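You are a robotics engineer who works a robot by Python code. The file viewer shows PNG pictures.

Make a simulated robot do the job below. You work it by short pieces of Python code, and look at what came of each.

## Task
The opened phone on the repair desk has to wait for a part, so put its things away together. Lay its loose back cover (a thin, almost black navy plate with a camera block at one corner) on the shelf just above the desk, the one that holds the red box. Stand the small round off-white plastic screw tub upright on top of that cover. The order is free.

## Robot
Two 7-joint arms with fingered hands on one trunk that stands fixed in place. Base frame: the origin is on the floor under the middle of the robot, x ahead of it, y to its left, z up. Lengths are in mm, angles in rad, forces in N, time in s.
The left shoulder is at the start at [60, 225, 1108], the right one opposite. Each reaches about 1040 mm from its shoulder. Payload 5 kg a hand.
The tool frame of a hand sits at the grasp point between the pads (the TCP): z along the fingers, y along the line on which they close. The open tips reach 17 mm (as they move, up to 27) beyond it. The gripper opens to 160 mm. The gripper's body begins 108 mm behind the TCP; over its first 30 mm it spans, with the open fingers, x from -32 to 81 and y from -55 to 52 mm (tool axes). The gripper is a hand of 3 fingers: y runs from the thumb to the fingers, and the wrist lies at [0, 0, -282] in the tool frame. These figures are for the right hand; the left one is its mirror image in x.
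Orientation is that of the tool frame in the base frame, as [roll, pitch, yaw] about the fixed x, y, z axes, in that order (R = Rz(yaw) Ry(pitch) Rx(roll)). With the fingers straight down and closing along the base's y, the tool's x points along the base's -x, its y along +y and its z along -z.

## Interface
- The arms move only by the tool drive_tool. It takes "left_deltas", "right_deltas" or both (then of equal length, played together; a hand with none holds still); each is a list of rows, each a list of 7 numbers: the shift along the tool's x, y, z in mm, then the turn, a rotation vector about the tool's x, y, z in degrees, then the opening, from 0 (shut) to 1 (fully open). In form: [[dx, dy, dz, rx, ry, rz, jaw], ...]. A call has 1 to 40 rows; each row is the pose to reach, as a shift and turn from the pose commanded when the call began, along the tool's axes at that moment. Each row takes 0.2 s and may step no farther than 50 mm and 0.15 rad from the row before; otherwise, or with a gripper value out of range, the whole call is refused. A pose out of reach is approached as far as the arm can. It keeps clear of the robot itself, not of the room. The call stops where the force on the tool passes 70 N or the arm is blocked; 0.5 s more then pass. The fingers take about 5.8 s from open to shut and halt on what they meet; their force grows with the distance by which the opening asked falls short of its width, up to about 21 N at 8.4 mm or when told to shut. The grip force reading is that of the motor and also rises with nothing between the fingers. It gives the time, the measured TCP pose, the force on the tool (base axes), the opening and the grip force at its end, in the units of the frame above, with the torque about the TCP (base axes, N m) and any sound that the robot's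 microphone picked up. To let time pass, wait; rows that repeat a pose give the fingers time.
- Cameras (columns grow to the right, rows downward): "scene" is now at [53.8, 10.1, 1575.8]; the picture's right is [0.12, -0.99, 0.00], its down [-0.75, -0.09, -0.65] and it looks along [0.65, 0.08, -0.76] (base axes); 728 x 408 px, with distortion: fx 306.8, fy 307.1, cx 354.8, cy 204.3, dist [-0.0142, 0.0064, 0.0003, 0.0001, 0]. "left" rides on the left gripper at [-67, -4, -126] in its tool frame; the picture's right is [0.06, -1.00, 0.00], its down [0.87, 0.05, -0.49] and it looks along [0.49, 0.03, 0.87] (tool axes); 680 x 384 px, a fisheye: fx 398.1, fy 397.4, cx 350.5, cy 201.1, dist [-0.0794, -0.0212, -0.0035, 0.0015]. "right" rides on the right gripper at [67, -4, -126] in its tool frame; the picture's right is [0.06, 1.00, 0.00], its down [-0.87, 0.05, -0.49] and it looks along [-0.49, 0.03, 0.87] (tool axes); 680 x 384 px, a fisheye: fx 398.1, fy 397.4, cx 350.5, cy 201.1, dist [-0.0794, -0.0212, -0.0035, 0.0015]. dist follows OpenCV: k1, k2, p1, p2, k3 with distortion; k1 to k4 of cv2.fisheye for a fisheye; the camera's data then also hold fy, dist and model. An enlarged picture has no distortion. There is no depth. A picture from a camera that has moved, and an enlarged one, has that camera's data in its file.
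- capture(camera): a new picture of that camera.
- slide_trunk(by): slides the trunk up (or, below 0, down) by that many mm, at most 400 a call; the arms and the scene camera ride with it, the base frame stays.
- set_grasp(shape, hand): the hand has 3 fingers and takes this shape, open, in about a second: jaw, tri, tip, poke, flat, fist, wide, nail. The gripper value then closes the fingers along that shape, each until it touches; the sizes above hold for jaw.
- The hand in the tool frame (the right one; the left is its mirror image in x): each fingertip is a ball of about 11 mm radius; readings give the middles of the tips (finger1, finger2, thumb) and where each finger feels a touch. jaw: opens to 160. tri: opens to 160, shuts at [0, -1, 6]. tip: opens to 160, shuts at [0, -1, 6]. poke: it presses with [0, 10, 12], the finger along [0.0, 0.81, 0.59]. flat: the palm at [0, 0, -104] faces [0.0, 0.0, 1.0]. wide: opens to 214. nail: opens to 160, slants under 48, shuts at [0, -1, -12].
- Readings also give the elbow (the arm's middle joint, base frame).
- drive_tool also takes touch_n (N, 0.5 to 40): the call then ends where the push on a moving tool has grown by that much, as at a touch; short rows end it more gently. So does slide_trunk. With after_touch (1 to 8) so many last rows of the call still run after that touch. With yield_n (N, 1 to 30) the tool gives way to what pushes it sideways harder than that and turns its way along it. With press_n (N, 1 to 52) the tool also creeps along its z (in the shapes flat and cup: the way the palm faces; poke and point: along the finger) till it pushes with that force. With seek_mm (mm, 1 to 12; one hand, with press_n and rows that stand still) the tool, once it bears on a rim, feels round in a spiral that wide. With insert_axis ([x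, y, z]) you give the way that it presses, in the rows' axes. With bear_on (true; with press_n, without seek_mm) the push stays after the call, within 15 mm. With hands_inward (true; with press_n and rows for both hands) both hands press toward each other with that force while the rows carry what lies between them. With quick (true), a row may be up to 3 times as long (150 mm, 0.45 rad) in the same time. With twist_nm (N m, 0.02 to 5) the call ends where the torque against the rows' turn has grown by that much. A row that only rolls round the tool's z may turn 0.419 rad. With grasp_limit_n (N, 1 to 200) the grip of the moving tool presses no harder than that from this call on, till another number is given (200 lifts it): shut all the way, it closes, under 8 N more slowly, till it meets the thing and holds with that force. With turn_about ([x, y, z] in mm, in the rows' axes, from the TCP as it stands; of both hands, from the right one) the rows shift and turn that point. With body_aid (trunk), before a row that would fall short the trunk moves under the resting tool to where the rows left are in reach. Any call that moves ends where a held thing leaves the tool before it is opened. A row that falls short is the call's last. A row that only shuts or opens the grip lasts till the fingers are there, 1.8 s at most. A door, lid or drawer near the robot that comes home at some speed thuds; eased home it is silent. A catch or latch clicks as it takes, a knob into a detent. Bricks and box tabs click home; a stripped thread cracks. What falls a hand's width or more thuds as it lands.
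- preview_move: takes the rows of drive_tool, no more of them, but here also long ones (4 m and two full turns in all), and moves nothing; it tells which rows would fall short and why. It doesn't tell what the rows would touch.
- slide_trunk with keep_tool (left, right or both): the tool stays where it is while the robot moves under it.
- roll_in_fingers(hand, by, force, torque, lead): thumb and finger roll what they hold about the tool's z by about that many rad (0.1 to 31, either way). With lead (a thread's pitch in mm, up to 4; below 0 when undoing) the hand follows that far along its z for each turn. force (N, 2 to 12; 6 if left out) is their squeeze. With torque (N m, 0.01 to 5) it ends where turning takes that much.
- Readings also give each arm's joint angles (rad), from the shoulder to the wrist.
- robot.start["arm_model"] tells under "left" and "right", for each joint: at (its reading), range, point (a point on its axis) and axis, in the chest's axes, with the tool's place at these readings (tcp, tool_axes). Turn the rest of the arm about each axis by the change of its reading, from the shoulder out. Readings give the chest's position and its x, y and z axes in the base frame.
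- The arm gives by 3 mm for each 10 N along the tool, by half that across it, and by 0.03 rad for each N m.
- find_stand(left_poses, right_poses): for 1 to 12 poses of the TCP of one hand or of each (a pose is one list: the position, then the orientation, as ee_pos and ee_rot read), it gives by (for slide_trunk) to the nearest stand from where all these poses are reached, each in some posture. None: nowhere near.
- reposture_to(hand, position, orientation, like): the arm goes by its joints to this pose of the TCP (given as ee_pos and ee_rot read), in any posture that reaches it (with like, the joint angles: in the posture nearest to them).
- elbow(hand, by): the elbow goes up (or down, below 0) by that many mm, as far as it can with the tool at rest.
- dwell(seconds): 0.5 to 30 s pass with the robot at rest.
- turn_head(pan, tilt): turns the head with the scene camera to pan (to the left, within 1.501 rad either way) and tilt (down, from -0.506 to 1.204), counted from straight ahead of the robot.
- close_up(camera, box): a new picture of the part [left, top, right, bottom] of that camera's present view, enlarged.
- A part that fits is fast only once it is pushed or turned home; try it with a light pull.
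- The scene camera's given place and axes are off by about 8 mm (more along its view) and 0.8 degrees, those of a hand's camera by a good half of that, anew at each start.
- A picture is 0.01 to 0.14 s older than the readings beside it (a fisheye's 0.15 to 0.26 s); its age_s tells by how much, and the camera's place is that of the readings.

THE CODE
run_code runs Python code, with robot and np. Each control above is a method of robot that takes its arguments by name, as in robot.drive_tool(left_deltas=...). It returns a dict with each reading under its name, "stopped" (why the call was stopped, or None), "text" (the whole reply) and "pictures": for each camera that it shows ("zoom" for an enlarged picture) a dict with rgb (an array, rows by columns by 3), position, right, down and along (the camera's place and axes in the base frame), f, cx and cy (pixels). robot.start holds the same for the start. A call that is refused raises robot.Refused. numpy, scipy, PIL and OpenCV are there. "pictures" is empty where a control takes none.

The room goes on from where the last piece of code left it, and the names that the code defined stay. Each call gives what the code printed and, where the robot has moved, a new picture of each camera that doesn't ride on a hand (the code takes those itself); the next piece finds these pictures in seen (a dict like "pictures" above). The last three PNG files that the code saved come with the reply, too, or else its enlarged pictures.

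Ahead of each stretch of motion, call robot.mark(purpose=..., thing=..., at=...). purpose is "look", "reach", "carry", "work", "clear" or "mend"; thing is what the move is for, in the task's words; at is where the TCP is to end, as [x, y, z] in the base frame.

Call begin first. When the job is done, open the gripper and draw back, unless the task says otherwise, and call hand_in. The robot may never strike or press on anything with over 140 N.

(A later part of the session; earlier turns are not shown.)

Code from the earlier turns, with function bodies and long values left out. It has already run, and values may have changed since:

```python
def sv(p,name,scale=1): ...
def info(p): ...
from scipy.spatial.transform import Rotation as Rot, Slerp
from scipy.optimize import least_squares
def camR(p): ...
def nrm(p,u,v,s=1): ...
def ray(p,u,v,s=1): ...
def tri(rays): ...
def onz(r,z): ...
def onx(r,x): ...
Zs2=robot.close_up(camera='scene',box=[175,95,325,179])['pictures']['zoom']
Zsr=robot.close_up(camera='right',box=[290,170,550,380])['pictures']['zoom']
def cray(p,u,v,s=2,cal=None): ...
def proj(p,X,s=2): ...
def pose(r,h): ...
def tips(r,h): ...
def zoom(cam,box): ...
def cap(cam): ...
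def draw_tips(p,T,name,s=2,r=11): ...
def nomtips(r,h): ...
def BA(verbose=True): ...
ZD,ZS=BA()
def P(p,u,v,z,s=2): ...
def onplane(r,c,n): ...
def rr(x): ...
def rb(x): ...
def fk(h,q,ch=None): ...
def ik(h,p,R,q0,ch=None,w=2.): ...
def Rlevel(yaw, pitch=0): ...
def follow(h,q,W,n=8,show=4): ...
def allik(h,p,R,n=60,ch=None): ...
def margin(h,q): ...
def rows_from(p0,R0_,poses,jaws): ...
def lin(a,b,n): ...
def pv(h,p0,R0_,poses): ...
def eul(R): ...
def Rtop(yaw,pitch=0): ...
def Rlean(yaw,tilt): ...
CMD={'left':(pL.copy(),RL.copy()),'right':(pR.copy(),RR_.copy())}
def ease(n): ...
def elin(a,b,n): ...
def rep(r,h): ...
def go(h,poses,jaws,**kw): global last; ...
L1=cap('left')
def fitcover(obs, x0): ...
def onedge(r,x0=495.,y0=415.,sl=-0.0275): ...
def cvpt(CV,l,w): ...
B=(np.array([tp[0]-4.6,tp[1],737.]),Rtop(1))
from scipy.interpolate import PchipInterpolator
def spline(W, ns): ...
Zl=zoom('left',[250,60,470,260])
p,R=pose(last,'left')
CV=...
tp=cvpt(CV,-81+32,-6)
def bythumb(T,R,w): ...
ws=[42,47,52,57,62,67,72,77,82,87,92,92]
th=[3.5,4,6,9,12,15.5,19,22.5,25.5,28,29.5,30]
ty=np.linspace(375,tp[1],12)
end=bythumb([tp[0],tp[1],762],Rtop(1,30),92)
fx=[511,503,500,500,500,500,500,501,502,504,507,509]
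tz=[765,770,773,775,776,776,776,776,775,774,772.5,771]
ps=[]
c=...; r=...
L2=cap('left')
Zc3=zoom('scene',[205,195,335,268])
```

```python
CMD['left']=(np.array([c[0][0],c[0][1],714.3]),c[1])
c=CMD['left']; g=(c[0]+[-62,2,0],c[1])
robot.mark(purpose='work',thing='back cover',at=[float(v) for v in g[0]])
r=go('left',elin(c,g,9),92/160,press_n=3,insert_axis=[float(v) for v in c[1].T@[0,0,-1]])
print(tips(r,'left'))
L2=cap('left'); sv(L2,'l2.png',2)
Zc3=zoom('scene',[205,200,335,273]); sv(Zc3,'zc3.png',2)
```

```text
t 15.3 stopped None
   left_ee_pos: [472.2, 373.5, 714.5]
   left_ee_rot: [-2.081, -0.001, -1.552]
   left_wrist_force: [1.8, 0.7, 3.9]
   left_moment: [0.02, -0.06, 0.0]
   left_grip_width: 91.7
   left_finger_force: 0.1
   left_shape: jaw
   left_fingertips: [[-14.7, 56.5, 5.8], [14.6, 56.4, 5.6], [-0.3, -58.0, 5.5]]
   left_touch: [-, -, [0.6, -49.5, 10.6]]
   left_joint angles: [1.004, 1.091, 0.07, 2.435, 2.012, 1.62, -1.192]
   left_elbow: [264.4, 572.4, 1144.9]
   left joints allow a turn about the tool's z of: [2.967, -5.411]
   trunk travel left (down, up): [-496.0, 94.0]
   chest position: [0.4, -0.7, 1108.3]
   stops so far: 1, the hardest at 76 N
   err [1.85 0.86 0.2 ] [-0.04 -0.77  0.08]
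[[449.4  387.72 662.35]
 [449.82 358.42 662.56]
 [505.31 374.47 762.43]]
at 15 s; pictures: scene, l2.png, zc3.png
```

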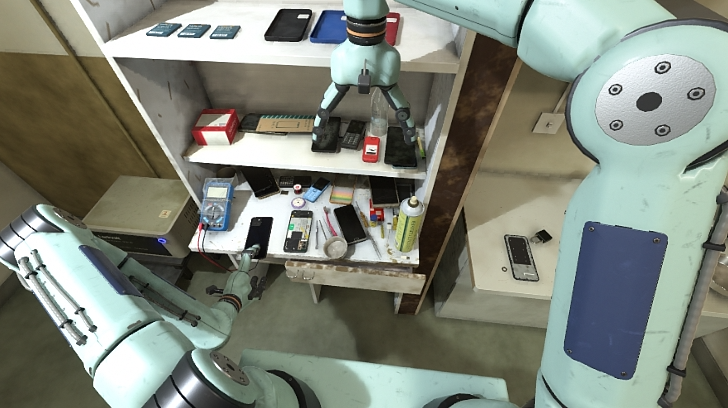

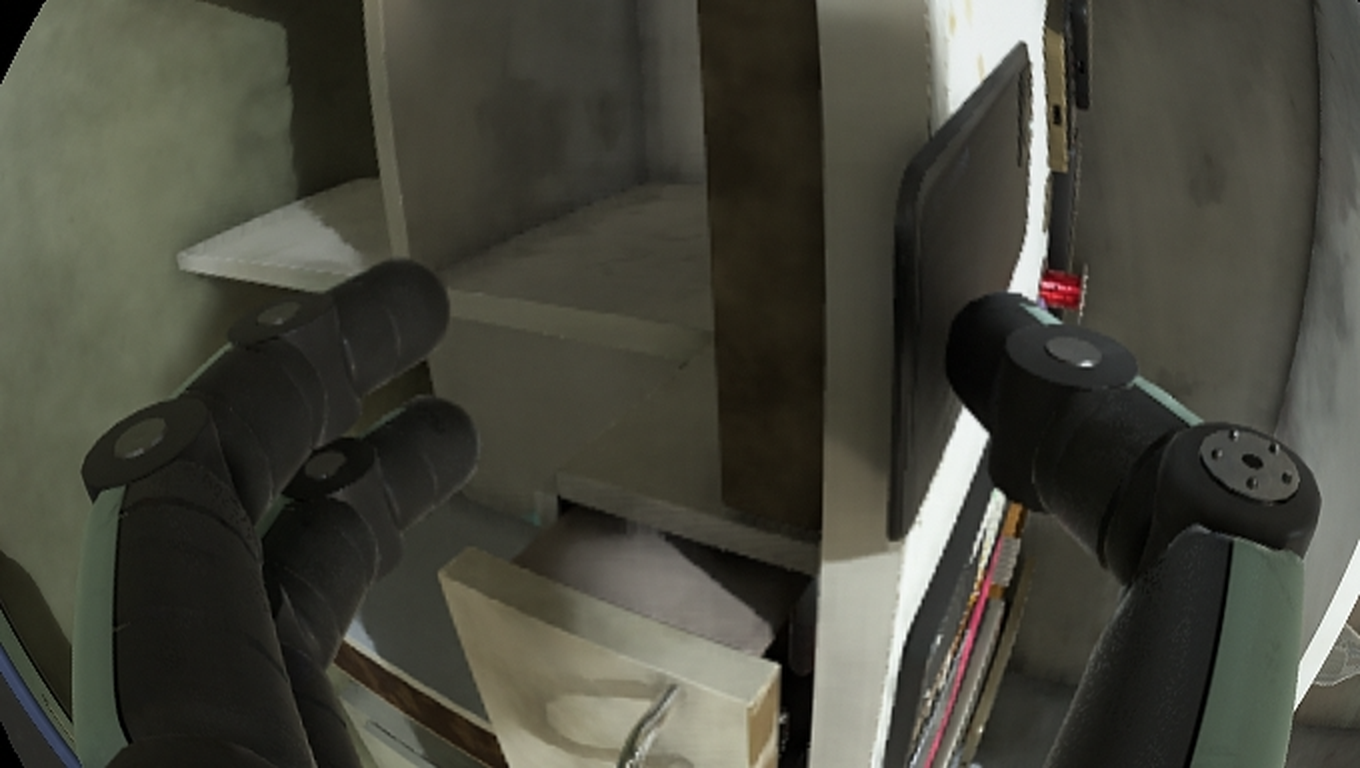

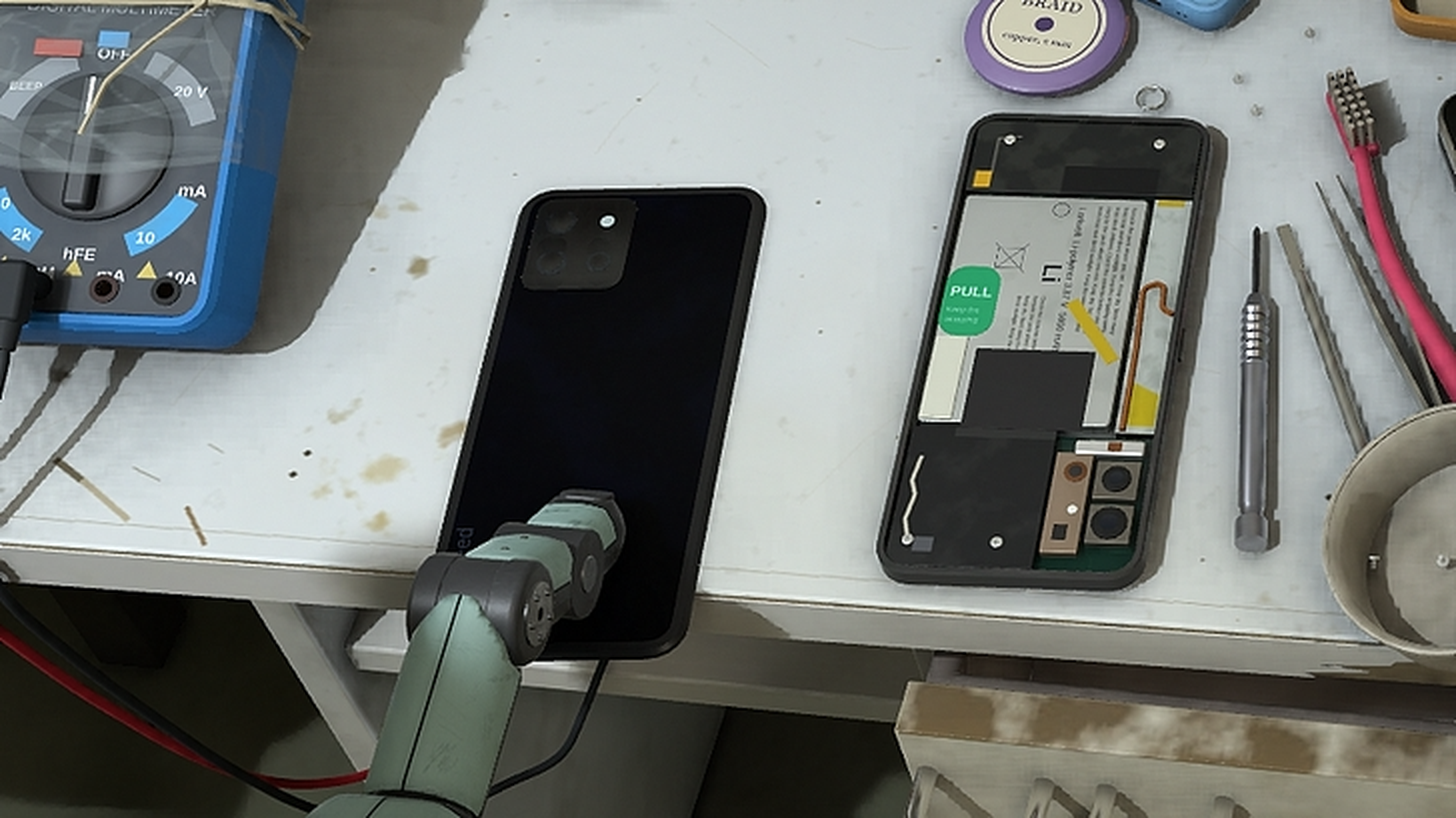

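```python
CV=fitcover([(Zc3,540,660,ZD),(Zc3,650,658,ZD),(Zc3,689,622,ZD),(Zc3,767,212,ZD),(Zc3,740,186,ZD+2.5),(Zc3,550,189,ZD+2.5),(Zc3,517,215,ZD+2),(Zc3,441,540,ZD+2)],[550,380,8])
def edge_x(y): return 495-0.0275*(y-415)
for w in (-37.5,-28,-13,2,37.5):
    q_=cvpt(CV,-81,w); print(w,q_,edge_x(q_[1])-q_[0])
print('edge from hand cam',[P(L2,u,v,749.3) for u,v in ((928,60),(903,550),(880,700))])
print('near end from hand cam',[P(L2,u,v,750) for u,v in ((895,250),(888,500))])
```

```text
cover [552.91 385.32] 7.7 [ 0.04  0.08 -0.57 -0.01 -0.01  0.13  0.16 -0.76]
-37.5 [477.68 337.28] 19.458467342449808
-28 [476.4 346.7] 20.474709742339485
-13 [474.39 361.56] 22.07930300532331
2 [472.38 376.43] 23.68389626830708
37.5 [467.61 411.6 ] 27.481433657368598
edge from hand cam [array([488.65, 430.6 , 749.3 ]), array([492.35, 332.1 , 749.3 ]), array([493.01, 281.59, 749.3 ])]
near end from hand cam [array([467.24, 404.05, 750.  ]), array([472.9 , 357.91, 750.  ])]
at 15 s; pictures: none, as the robot has not moved
```

```python
n=14
ws=np.linspace(92,18,n+1)[1:]
e=np.concatenate([[0.0],ease(n-1)])
Tz=np.array([771,776,779,780,780,780,780,779,778,777,776,775,774,773.])
ps=[]
for w,t,z in zip(ws,e,Tz):
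    ps.append(bythumb([503.5+(478.8-503.5)*t,373.5+(369-373.5)*t,z],Rtop(1+2*t,30*(1-t)),w))
    print(np.round(ps[-1][0]),np.round(ps[-1][0]+ps[-1][1]@[0,w/2+11,6]))
print(pv('left',*CMD['left'],ps))
robot.mark(purpose='reach',thing='back cover',at=[476.5,369,752])
r=go('left',ps,list(ws/160))
print(tips(r,'left'))
Zl=zoom('left',[250,40,470,260]); sv(Zl,'zl.png',2)
Zc3=zoom('scene',[225,225,295,264]); sv(Zc3,'zc3.png',2)
```

```text
[472. 373. 725.] [450. 373. 675.]
[473. 373. 732.] [453. 372. 684.]
[474. 372. 737.] [457. 372. 690.]
[475. 372. 739.] [461. 372. 694.]
[476. 372. 740.] [465. 371. 698.]
[476. 371. 742.] [468. 371. 701.]
[477. 371. 743.] [471. 371. 705.]
[477. 371. 744.] [474. 370. 708.]
[477. 370. 745.] [476. 370. 711.]
[476. 370. 746.] [478. 370. 715.]
[476. 369. 748.] [479. 370. 719.]
[475. 369. 749.] [480. 369. 723.]
[475. 369. 750.] [480. 369. 728.]
[474. 369. 752.] [480. 369. 732.]
every row is in reach
t 18.6 stopped None
   left_ee_pos: [474.8, 369.8, 750.5]
   left_ee_rot: [-1.563, 0.001, -1.519]
   left_wrist_force: [-0.8, 0.7, -0.1]
   left_moment: [0.01, 0.02, -0.01]
   left_grip_width: 20.1
   left_finger_force: 0.0
   left_shape: jaw
   left_fingertips: [[-15.0, 21.7, 6.2], [14.9, 19.4, 5.5], [-0.3, -19.6, 4.8]]
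   left_joint angles: [1.306, 1.395, 0.19, 2.229, 1.319, 1.943, -1.494]
   left_elbow: [174.0, 600.0, 1008.7]
   left joints allow a turn about the tool's z of: [1.571, -4.887]
   trunk travel left (down, up): [-496.0, 94.0]
   chest position: [0.5, -0.6, 1108.3]
   stops so far: 1, the hardest at 76 N
   err [ 0.79  1.05 -1.5 ] [ 0.08 -0.44 -0.03]
[[480.38 385.13 728.86]
 [481.21 355.23 731.13]
 [479.43 370.32 770.14]]
at 19 s; pictures: scene, zl.png, zc3.png
```

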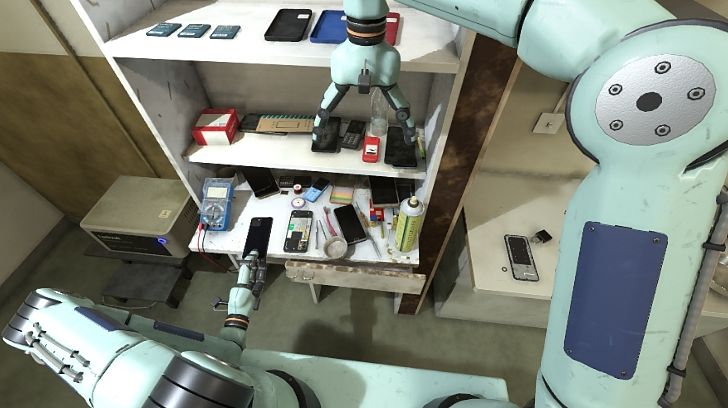

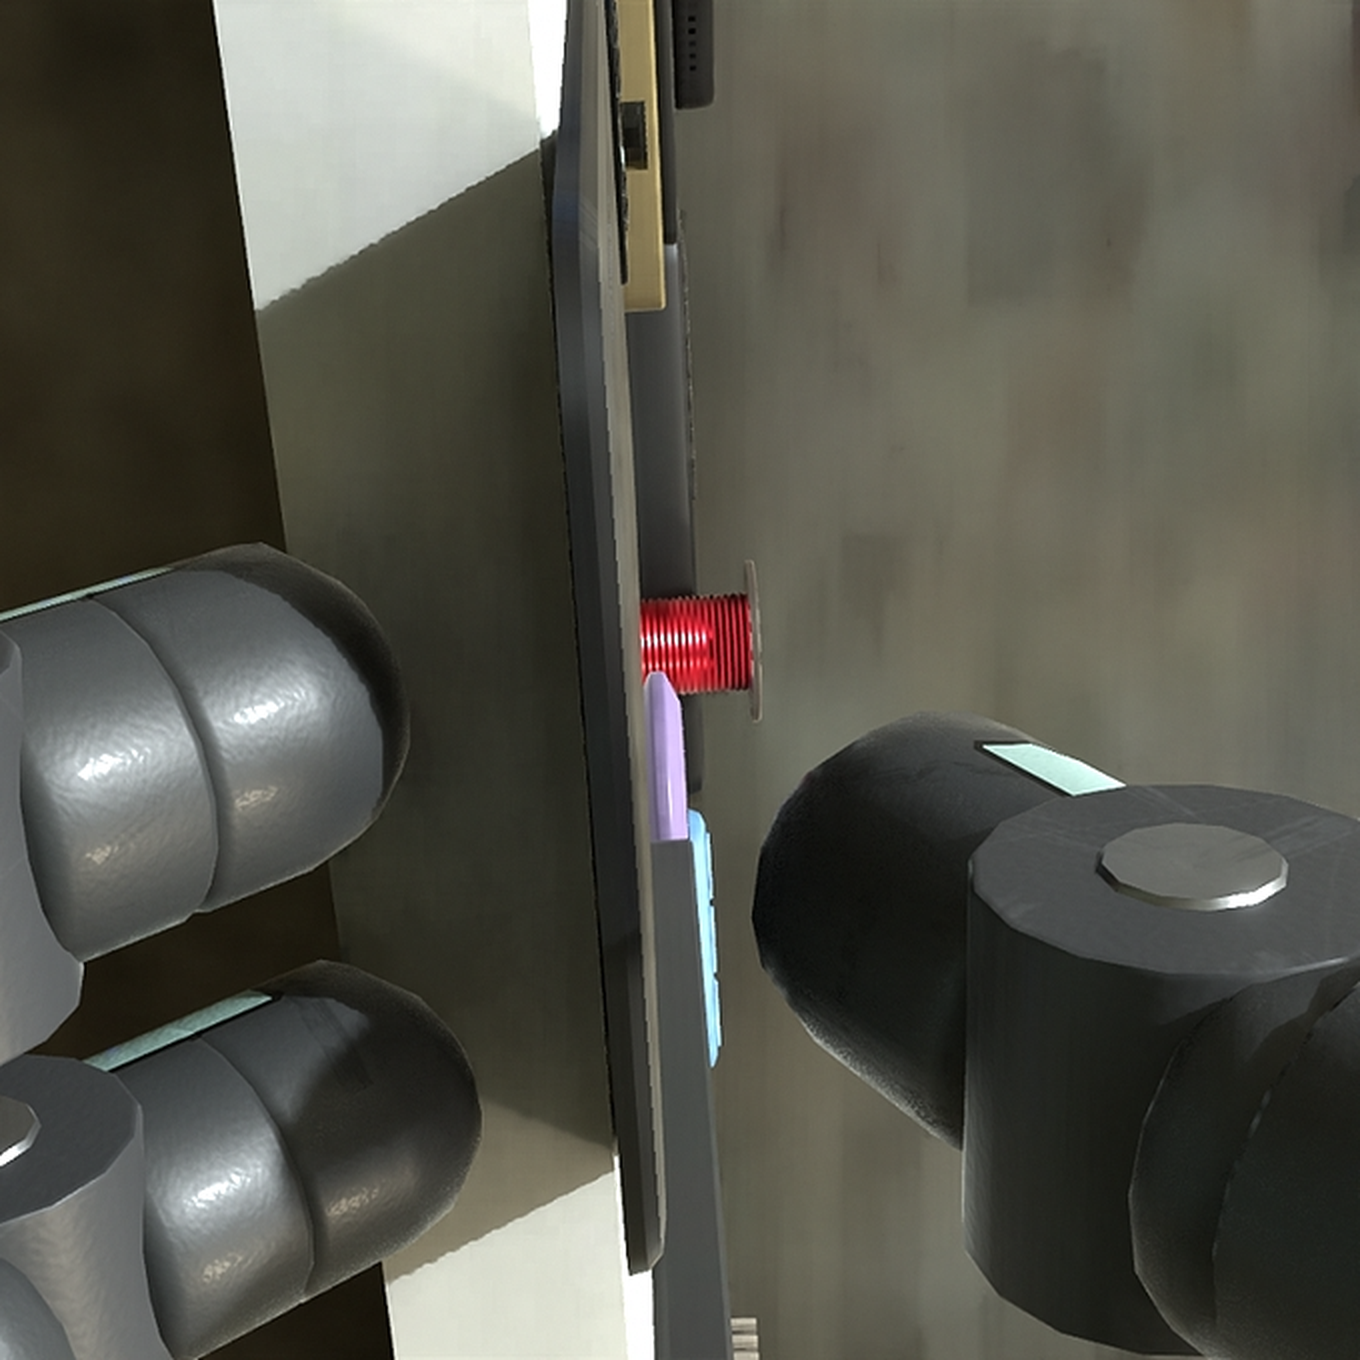

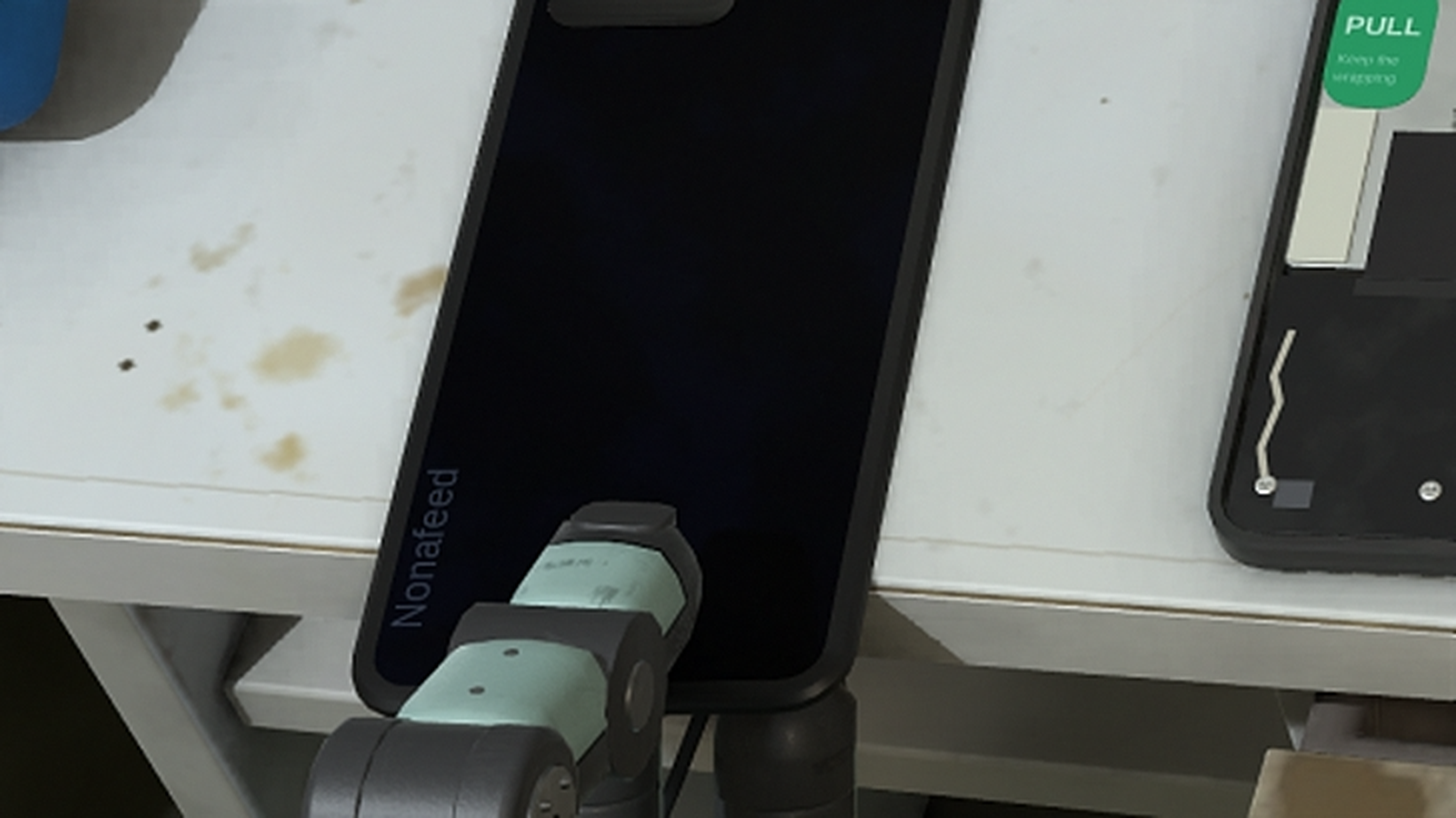

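```python
CMD['left']=(CMD['left'][0]+[0.6,0.8,-1.5],CMD['left'][1])
c=CMD['left']; g=(c[0]+[2.2,0,1.2],c[1])
r=go('left',[g,g,g,g,g],[13/160,0,0,0,0],grasp_limit_n=18)
print(tips(r,'left'))
Zl=zoom('left',[250,0,470,260]); sv(Zl,'zl.png',1.5)
Zc3=zoom('scene',[205,200,335,273]); sv(Zc3,'zc3.png',2)
```

```text
t 20.7 stopped None
   left_ee_pos: [478.4, 370.7, 751.4]
   left_ee_rot: [-1.563, 0.001, -1.519]
   left_wrist_force: [0.3, -0.2, -0.5]
   left_mean force: [-0.44, 0.19, -0.06]
   left_moment: [0.01, -0.04, -0.02]
   left_grip_width: 0.2
   left_finger_force: 17.8
   left_shape: jaw
   left_fingertips: [[-13.9, 9.6, 5.9], [14.7, 8.5, 5.7], [0.4, -10.0, 4.0]]
   left_touch: [[-15.2, 1.8, 4.8], [15.0, 1.0, 5.4], [0.0, -1.8, 4.5]]
   left_joint angles: [1.3, 1.389, 0.194, 2.231, 1.326, 1.941, -1.492]
   left_elbow: [174.0, 597.5, 1008.7]
   left joints allow a turn about the tool's z of: [1.571, -4.887]
   trunk travel left (down, up): [-496.0, 94.0]
   chest position: [0.5, -0.6, 1108.3]
   stops so far: 1, the hardest at 76 N
   err [ 1.59  1.15 -0.3 ] [ 0.08 -0.44 -0.03]
[[483.65 384.9  741.86]
 [484.92 356.33 742.93]
 [482.34 370.49 761.43]]
at 21 s; pictures: scene, zl.png, zc3.png
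```

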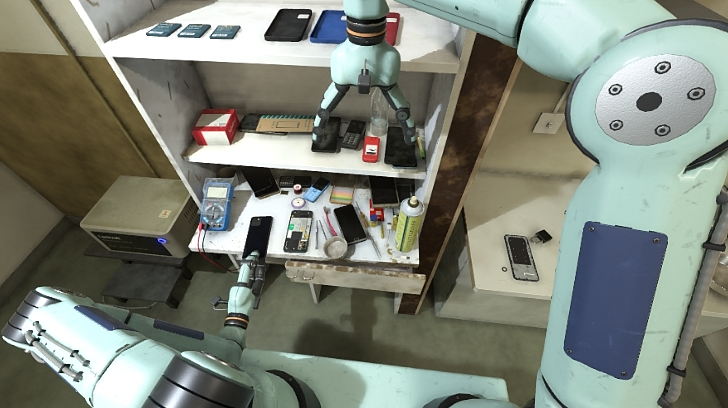

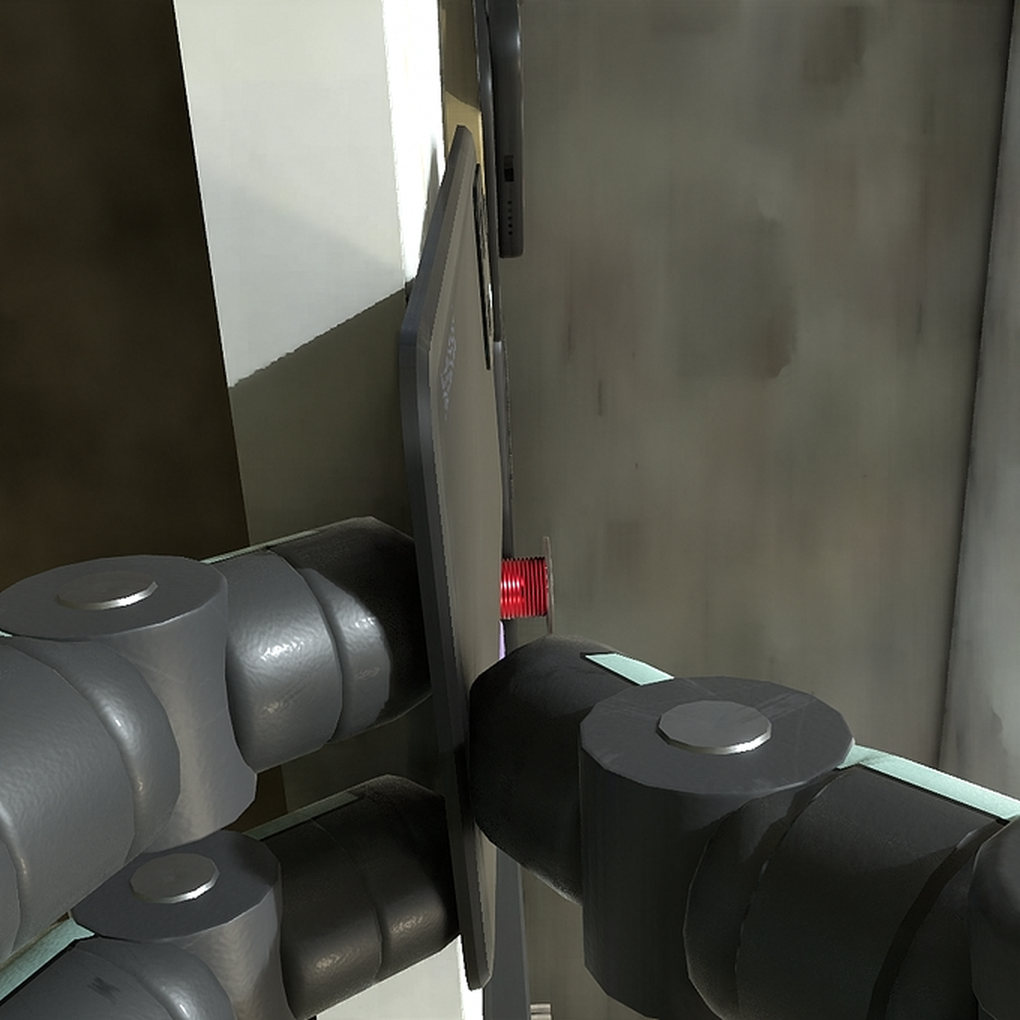

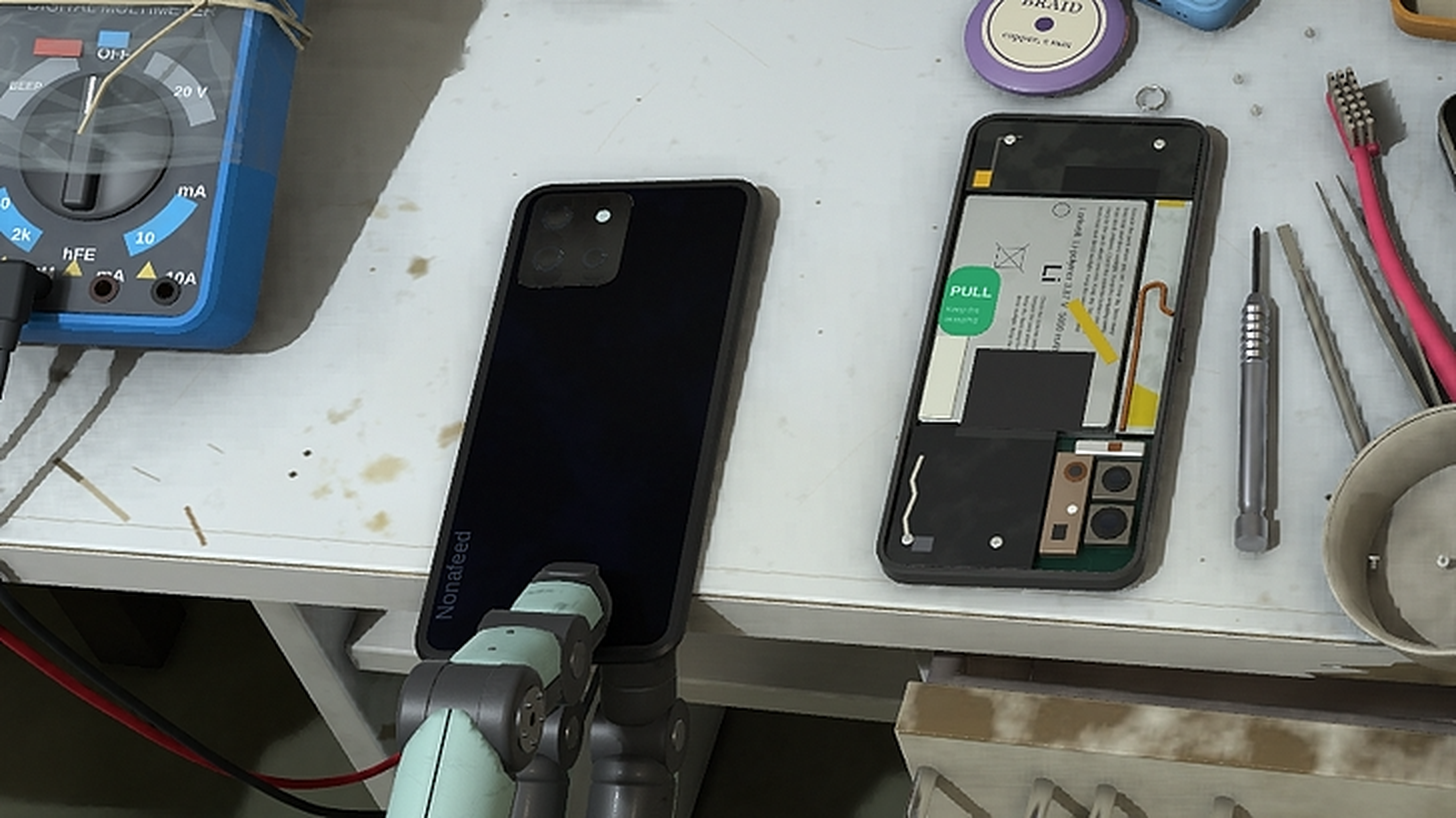

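```python
p,R=pose(last,'left')
CVh=np.array([553,386,8.0])
CORN=np.array([R.T@(np.array([*cvpt(CVh,l,w),750+(4 if l>0 else 0)])-p) for l in (-81,81) for w in (-37.5,37.5)])
W=[CMD['left'],([474,370,790],Rtop(1)),([478,377,955],Rtop(-30)),([530,381,1008],Rtop(-47)),([634,384,988],Rtop(-59))]
ps=spline(W,[4,7,4,7])
for p_,R_ in ps:
    C=p_+CORN@R_.T; print(np.round(p_),np.round(C[:,0].max()),np.round(C[:,2].min()))
print(pv('left',*CMD['left'],ps))
ok=all((lambda C:C[:,0].max()<657 or C[:,2].min()>984)(p_+CORN@R_.T) for p_,R_ in ps); print(ok)
if ok:
    robot.mark(purpose='carry',thing='back cover',at=[640,385,973])
    r=go('left',ps,0)
    print(tips(r,'left'))
    L3=cap('left'); sv(L3,'l3.png',2)
    Zl=zoom('left',[220,0,440,260]); sv(Zl,'zl.png',2)
    Zs3=zoom('scene',[175,105,325,189]); sv(Zs3,'zs3.png',2)
```

```text
rows 22 max step 27.9 0.097827549560446
[476. 370. 755.] 636.0 754.0
[475. 370. 764.] 635.0 763.0
[474. 370. 777.] 634.0 775.0
[474. 370. 790.] 634.0 789.0
[474. 370. 807.] 633.0 805.0
[474. 371. 829.] 632.0 828.0
[475. 372. 856.] 634.0 854.0
[475. 373. 883.] 637.0 882.0
[476. 375. 911.] 639.0 909.0
[477. 376. 935.] 639.0 934.0
[478. 377. 955.] 638.0 954.0
[484. 378. 973.] 642.0 971.0
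[498. 379. 990.] 651.0 988.0
[ 514.  380. 1003.] 663.0 1001.0
[ 530.  381. 1008.] 675.0 1007.0
[ 546.  382. 1007.] 688.0 1006.0
[ 565.  382. 1004.] 703.0 1003.0
[ 584.  383. 1000.] 719.0 999.0
[603. 383. 996.] 735.0 994.0
[619. 384. 992.] 748.0 991.0
[630. 384. 989.] 757.0 988.0
[634. 384. 988.] 761.0 987.0
every row is in reach
True
t 25.5 stopped None
   left_ee_pos: [632.3, 384.8, 988.0]
   left_ee_rot: [-1.565, 0.005, -2.598]
   left_wrist_force: [-0.7, 0.5, 0.0]
   left_moment: [-0.03, -0.01, 0.0]
   left_grip_width: 0.2
   left_finger_force: 18.2
   left_shape: jaw
   left_fingertips: [[-13.9, 9.6, 5.9], [14.7, 8.5, 5.7], [0.4, -10.0, 4.0]]
   left_touch: [[-15.3, 1.8, 5.3], [15.0, 0.9, 5.2], [0.5, -1.2, 4.0]]
   left_joint angles: [0.798, 0.817, 0.035, 1.539, 0.646, 1.792, 0.026]
   left_elbow: [282.8, 524.0, 1261.5]
   left joints allow a turn about the tool's z of: [4.363, -3.665]
   trunk travel left (down, up): [-496.0, 94.0]
   chest position: [0.7, -0.5, 1108.6]
   stops so far: 1, the hardest at 76 N
   err [-1.7  0.8  0. ] [-0.14 -0.42  0.14]
[[647.32 386.92 978.5 ]
 [622.73 372.3  979.46]
 [633.95 381.19 998.02]]
at 25 s; pictures: scene, l3.png, zl.png, zs3.png
```

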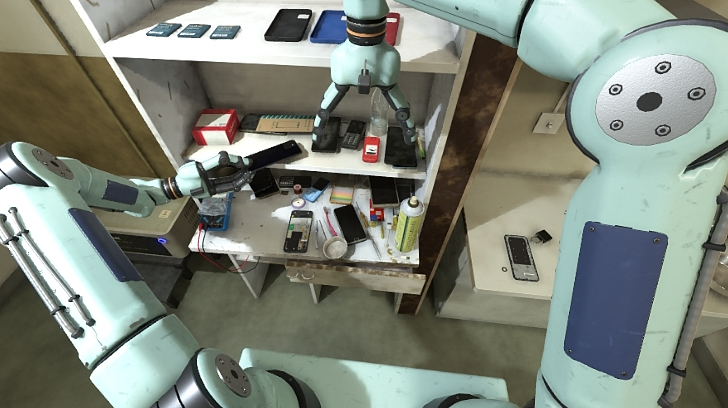

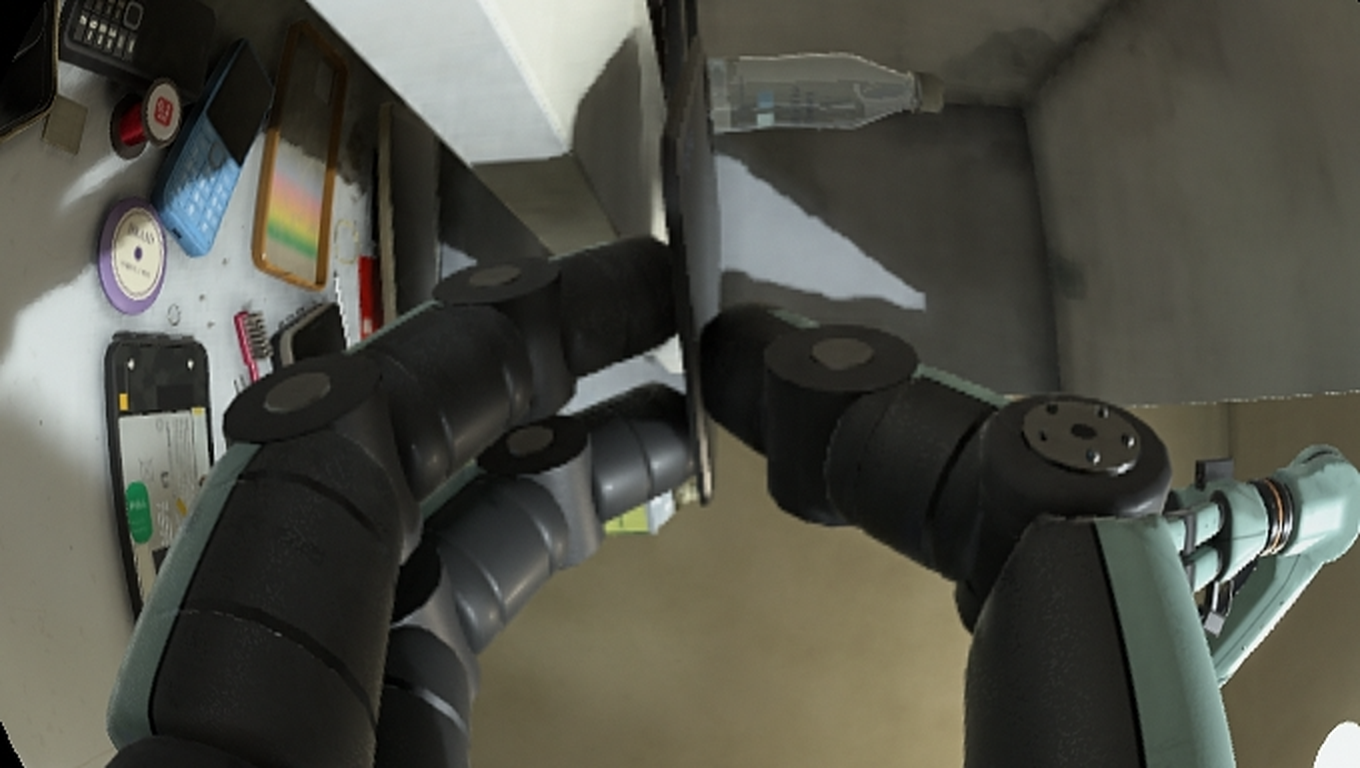

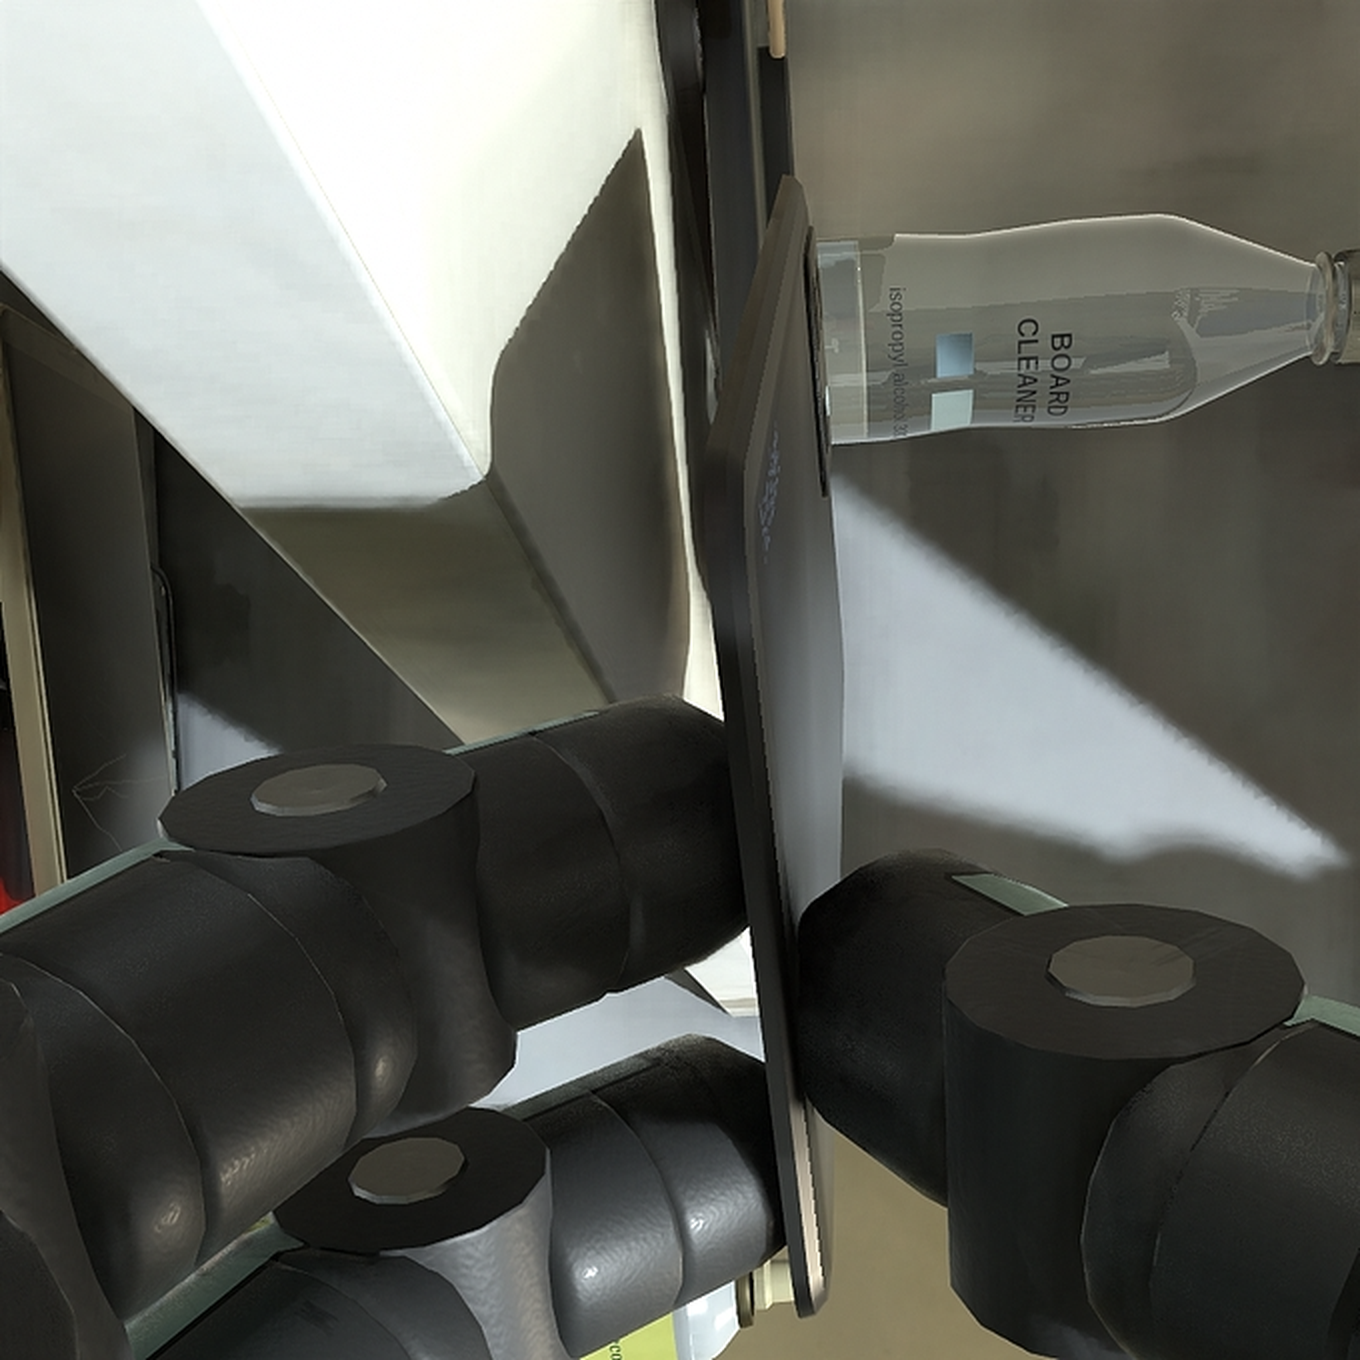

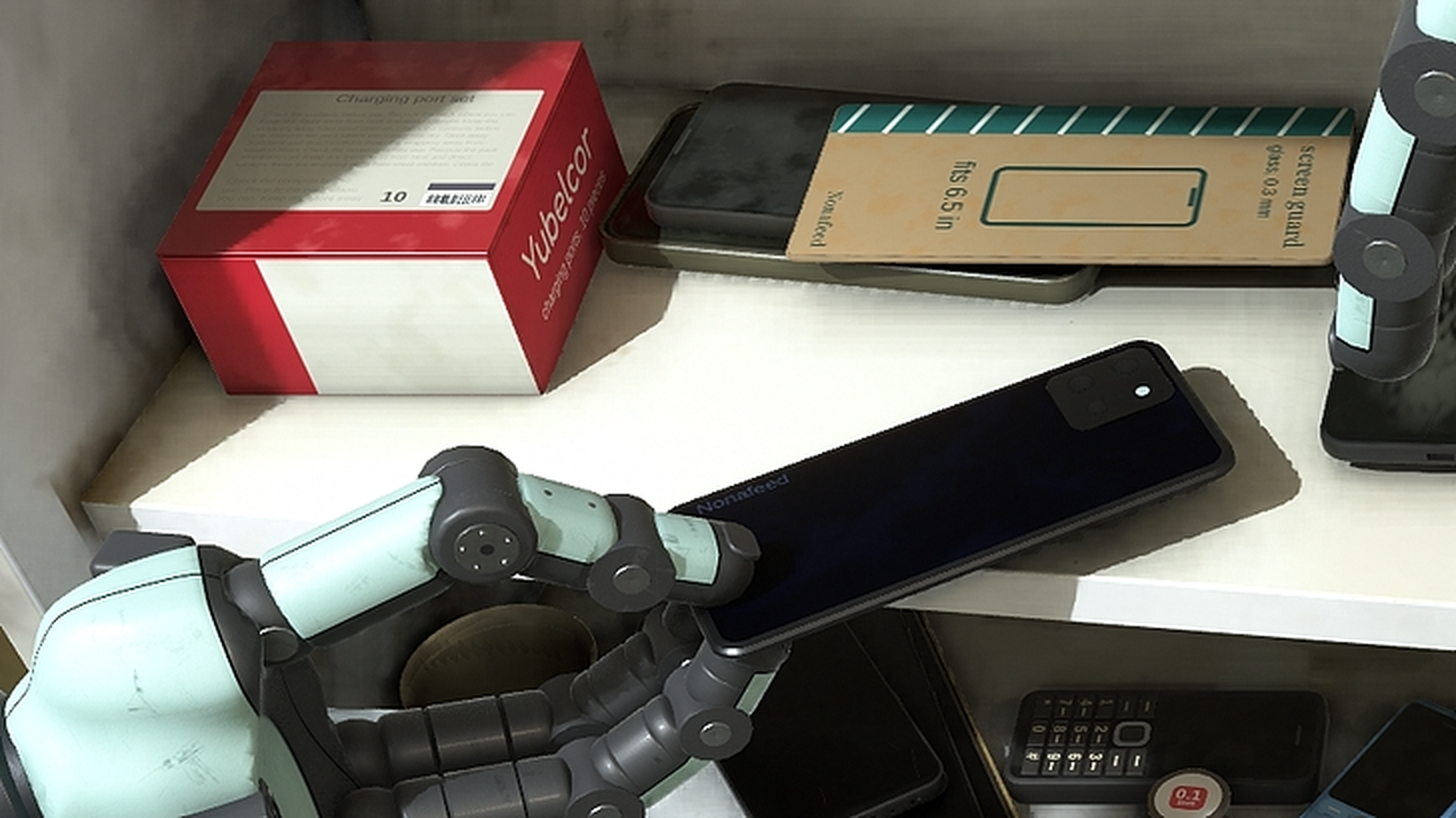

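```python
def fitline(obs,x0):
    def f(x):
        out=[]
        for p,u,v in obs:
            o,d=cray(p,u,v); a=np.array([x[0],350,x[1]]); e=np.array([x[2],1,0]); n=np.cross(d,e); out.append((a-o)@n/np.linalg.norm(n))
        return out
    r=least_squares(f,x0); return r.x,r.fun
print('top',fitline([(Zl,200,0),(Zl,485,477),(Zl,615,700),(Zs2,85,598),(Zs2,700,646),(Zs2,1400,697),(Zsr,1100,331),(Zsr,100,277)],[669,972,0]))
print('bottom',fitline([(Zl,0,270),(Zl,240,510),(Zl,460,742),(Zs2,110,645),(Zs2,700,690),(Zs2,1400,742),(Zsr,1100,296),(Zsr,100,237)],[669,953,0]))
print('flash',tri([cray(Zs3,1142,391),cray(Zl,827,405)]))
CVa=fitcover([(Zs3,680,508,988),(Zs3,1125,341,992),(Zs3,1166,352,992),(Zs3,1232,445,993),(Zs3,1215,478,992),(Zs3,750,654,988),(Zs3,705,632,988)],[680,335,-54])
```

```text
top (array([670.64, 970.43,  -0.01]), array([ 0.7 , -0.01, -0.6 , -0.37,  0.3 , -0.05,  0.1 , -0.06]))
bottom (array([670.46, 951.68,  -0.  ]), array([-0.09, -0.31,  0.21,  0.26,  0.22, -0.24, -0.34,  0.29]))
flash (array([727.13, 275.69, 996.36]), array([0.49, 0.49]))
cover [683.22 325.23] -53.4 [-1.88 -0.37  0.54  0.   -0.51 -1.77  0.91]
at 25 s; pictures: none, as the robot has not moved
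```

```python
c=CMD['left']; Rp=Rtop(-59,1.8)@Rot.from_euler('z',1.5,degrees=True).as_matrix()
ps=spline([c,([642,386,978],Rp),([642.5,386.5,971],Rp)],[3,4])
r=go('left',ps,0,touch_n=2)
print(tips(r,'left'))
Zl=zoom('left',[220,0,440,260]); sv(Zl,'zl.png',2)
Zs3=zoom('scene',[175,105,325,189]); sv(Zs3,'zs3.png',2)
```

```text
rows 7 max step 5.8 0.01968955079592307
t 27.0 stopped None
   left_ee_pos: [641.1, 387.7, 972.9]
   left_ee_rot: [-1.598, 0.029, -2.597]
   left_wrist_force: [-1.2, -0.1, 1.1]
   left_moment: [0.01, -0.04, -0.03]
   left_grip_width: 0.2
   left_finger_force: 18.0
   left_shape: jaw
   left_fingertips: [[-13.9, 9.6, 5.9], [14.7, 8.5, 5.7], [0.4, -10.0, 4.0]]
   left_touch: [[-14.9, 2.0, 5.0], [15.2, 0.2, 6.4], [-0.5, -1.0, 3.8]]
   left_joint angles: [0.785, 0.845, 0.024, 1.499, 0.648, 1.763, 0.024]
   left_elbow: [290.0, 524.8, 1251.8]
   left joints allow a turn about the tool's z of: [4.363, -3.665]
   trunk travel left (down, up): [-496.0, 94.0]
   chest position: [0.4, -0.6, 1108.6]
   stops so far: 1, the hardest at 76 N
   err [-1.4  1.2  1.9] [-0.12 -0.26  0.24]
[[656.15 390.22 963.55]
 [631.58 375.54 963.83]
 [642.73 383.69 982.77]]
at 27 s; pictures: scene, zl.png, zs3.png
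```

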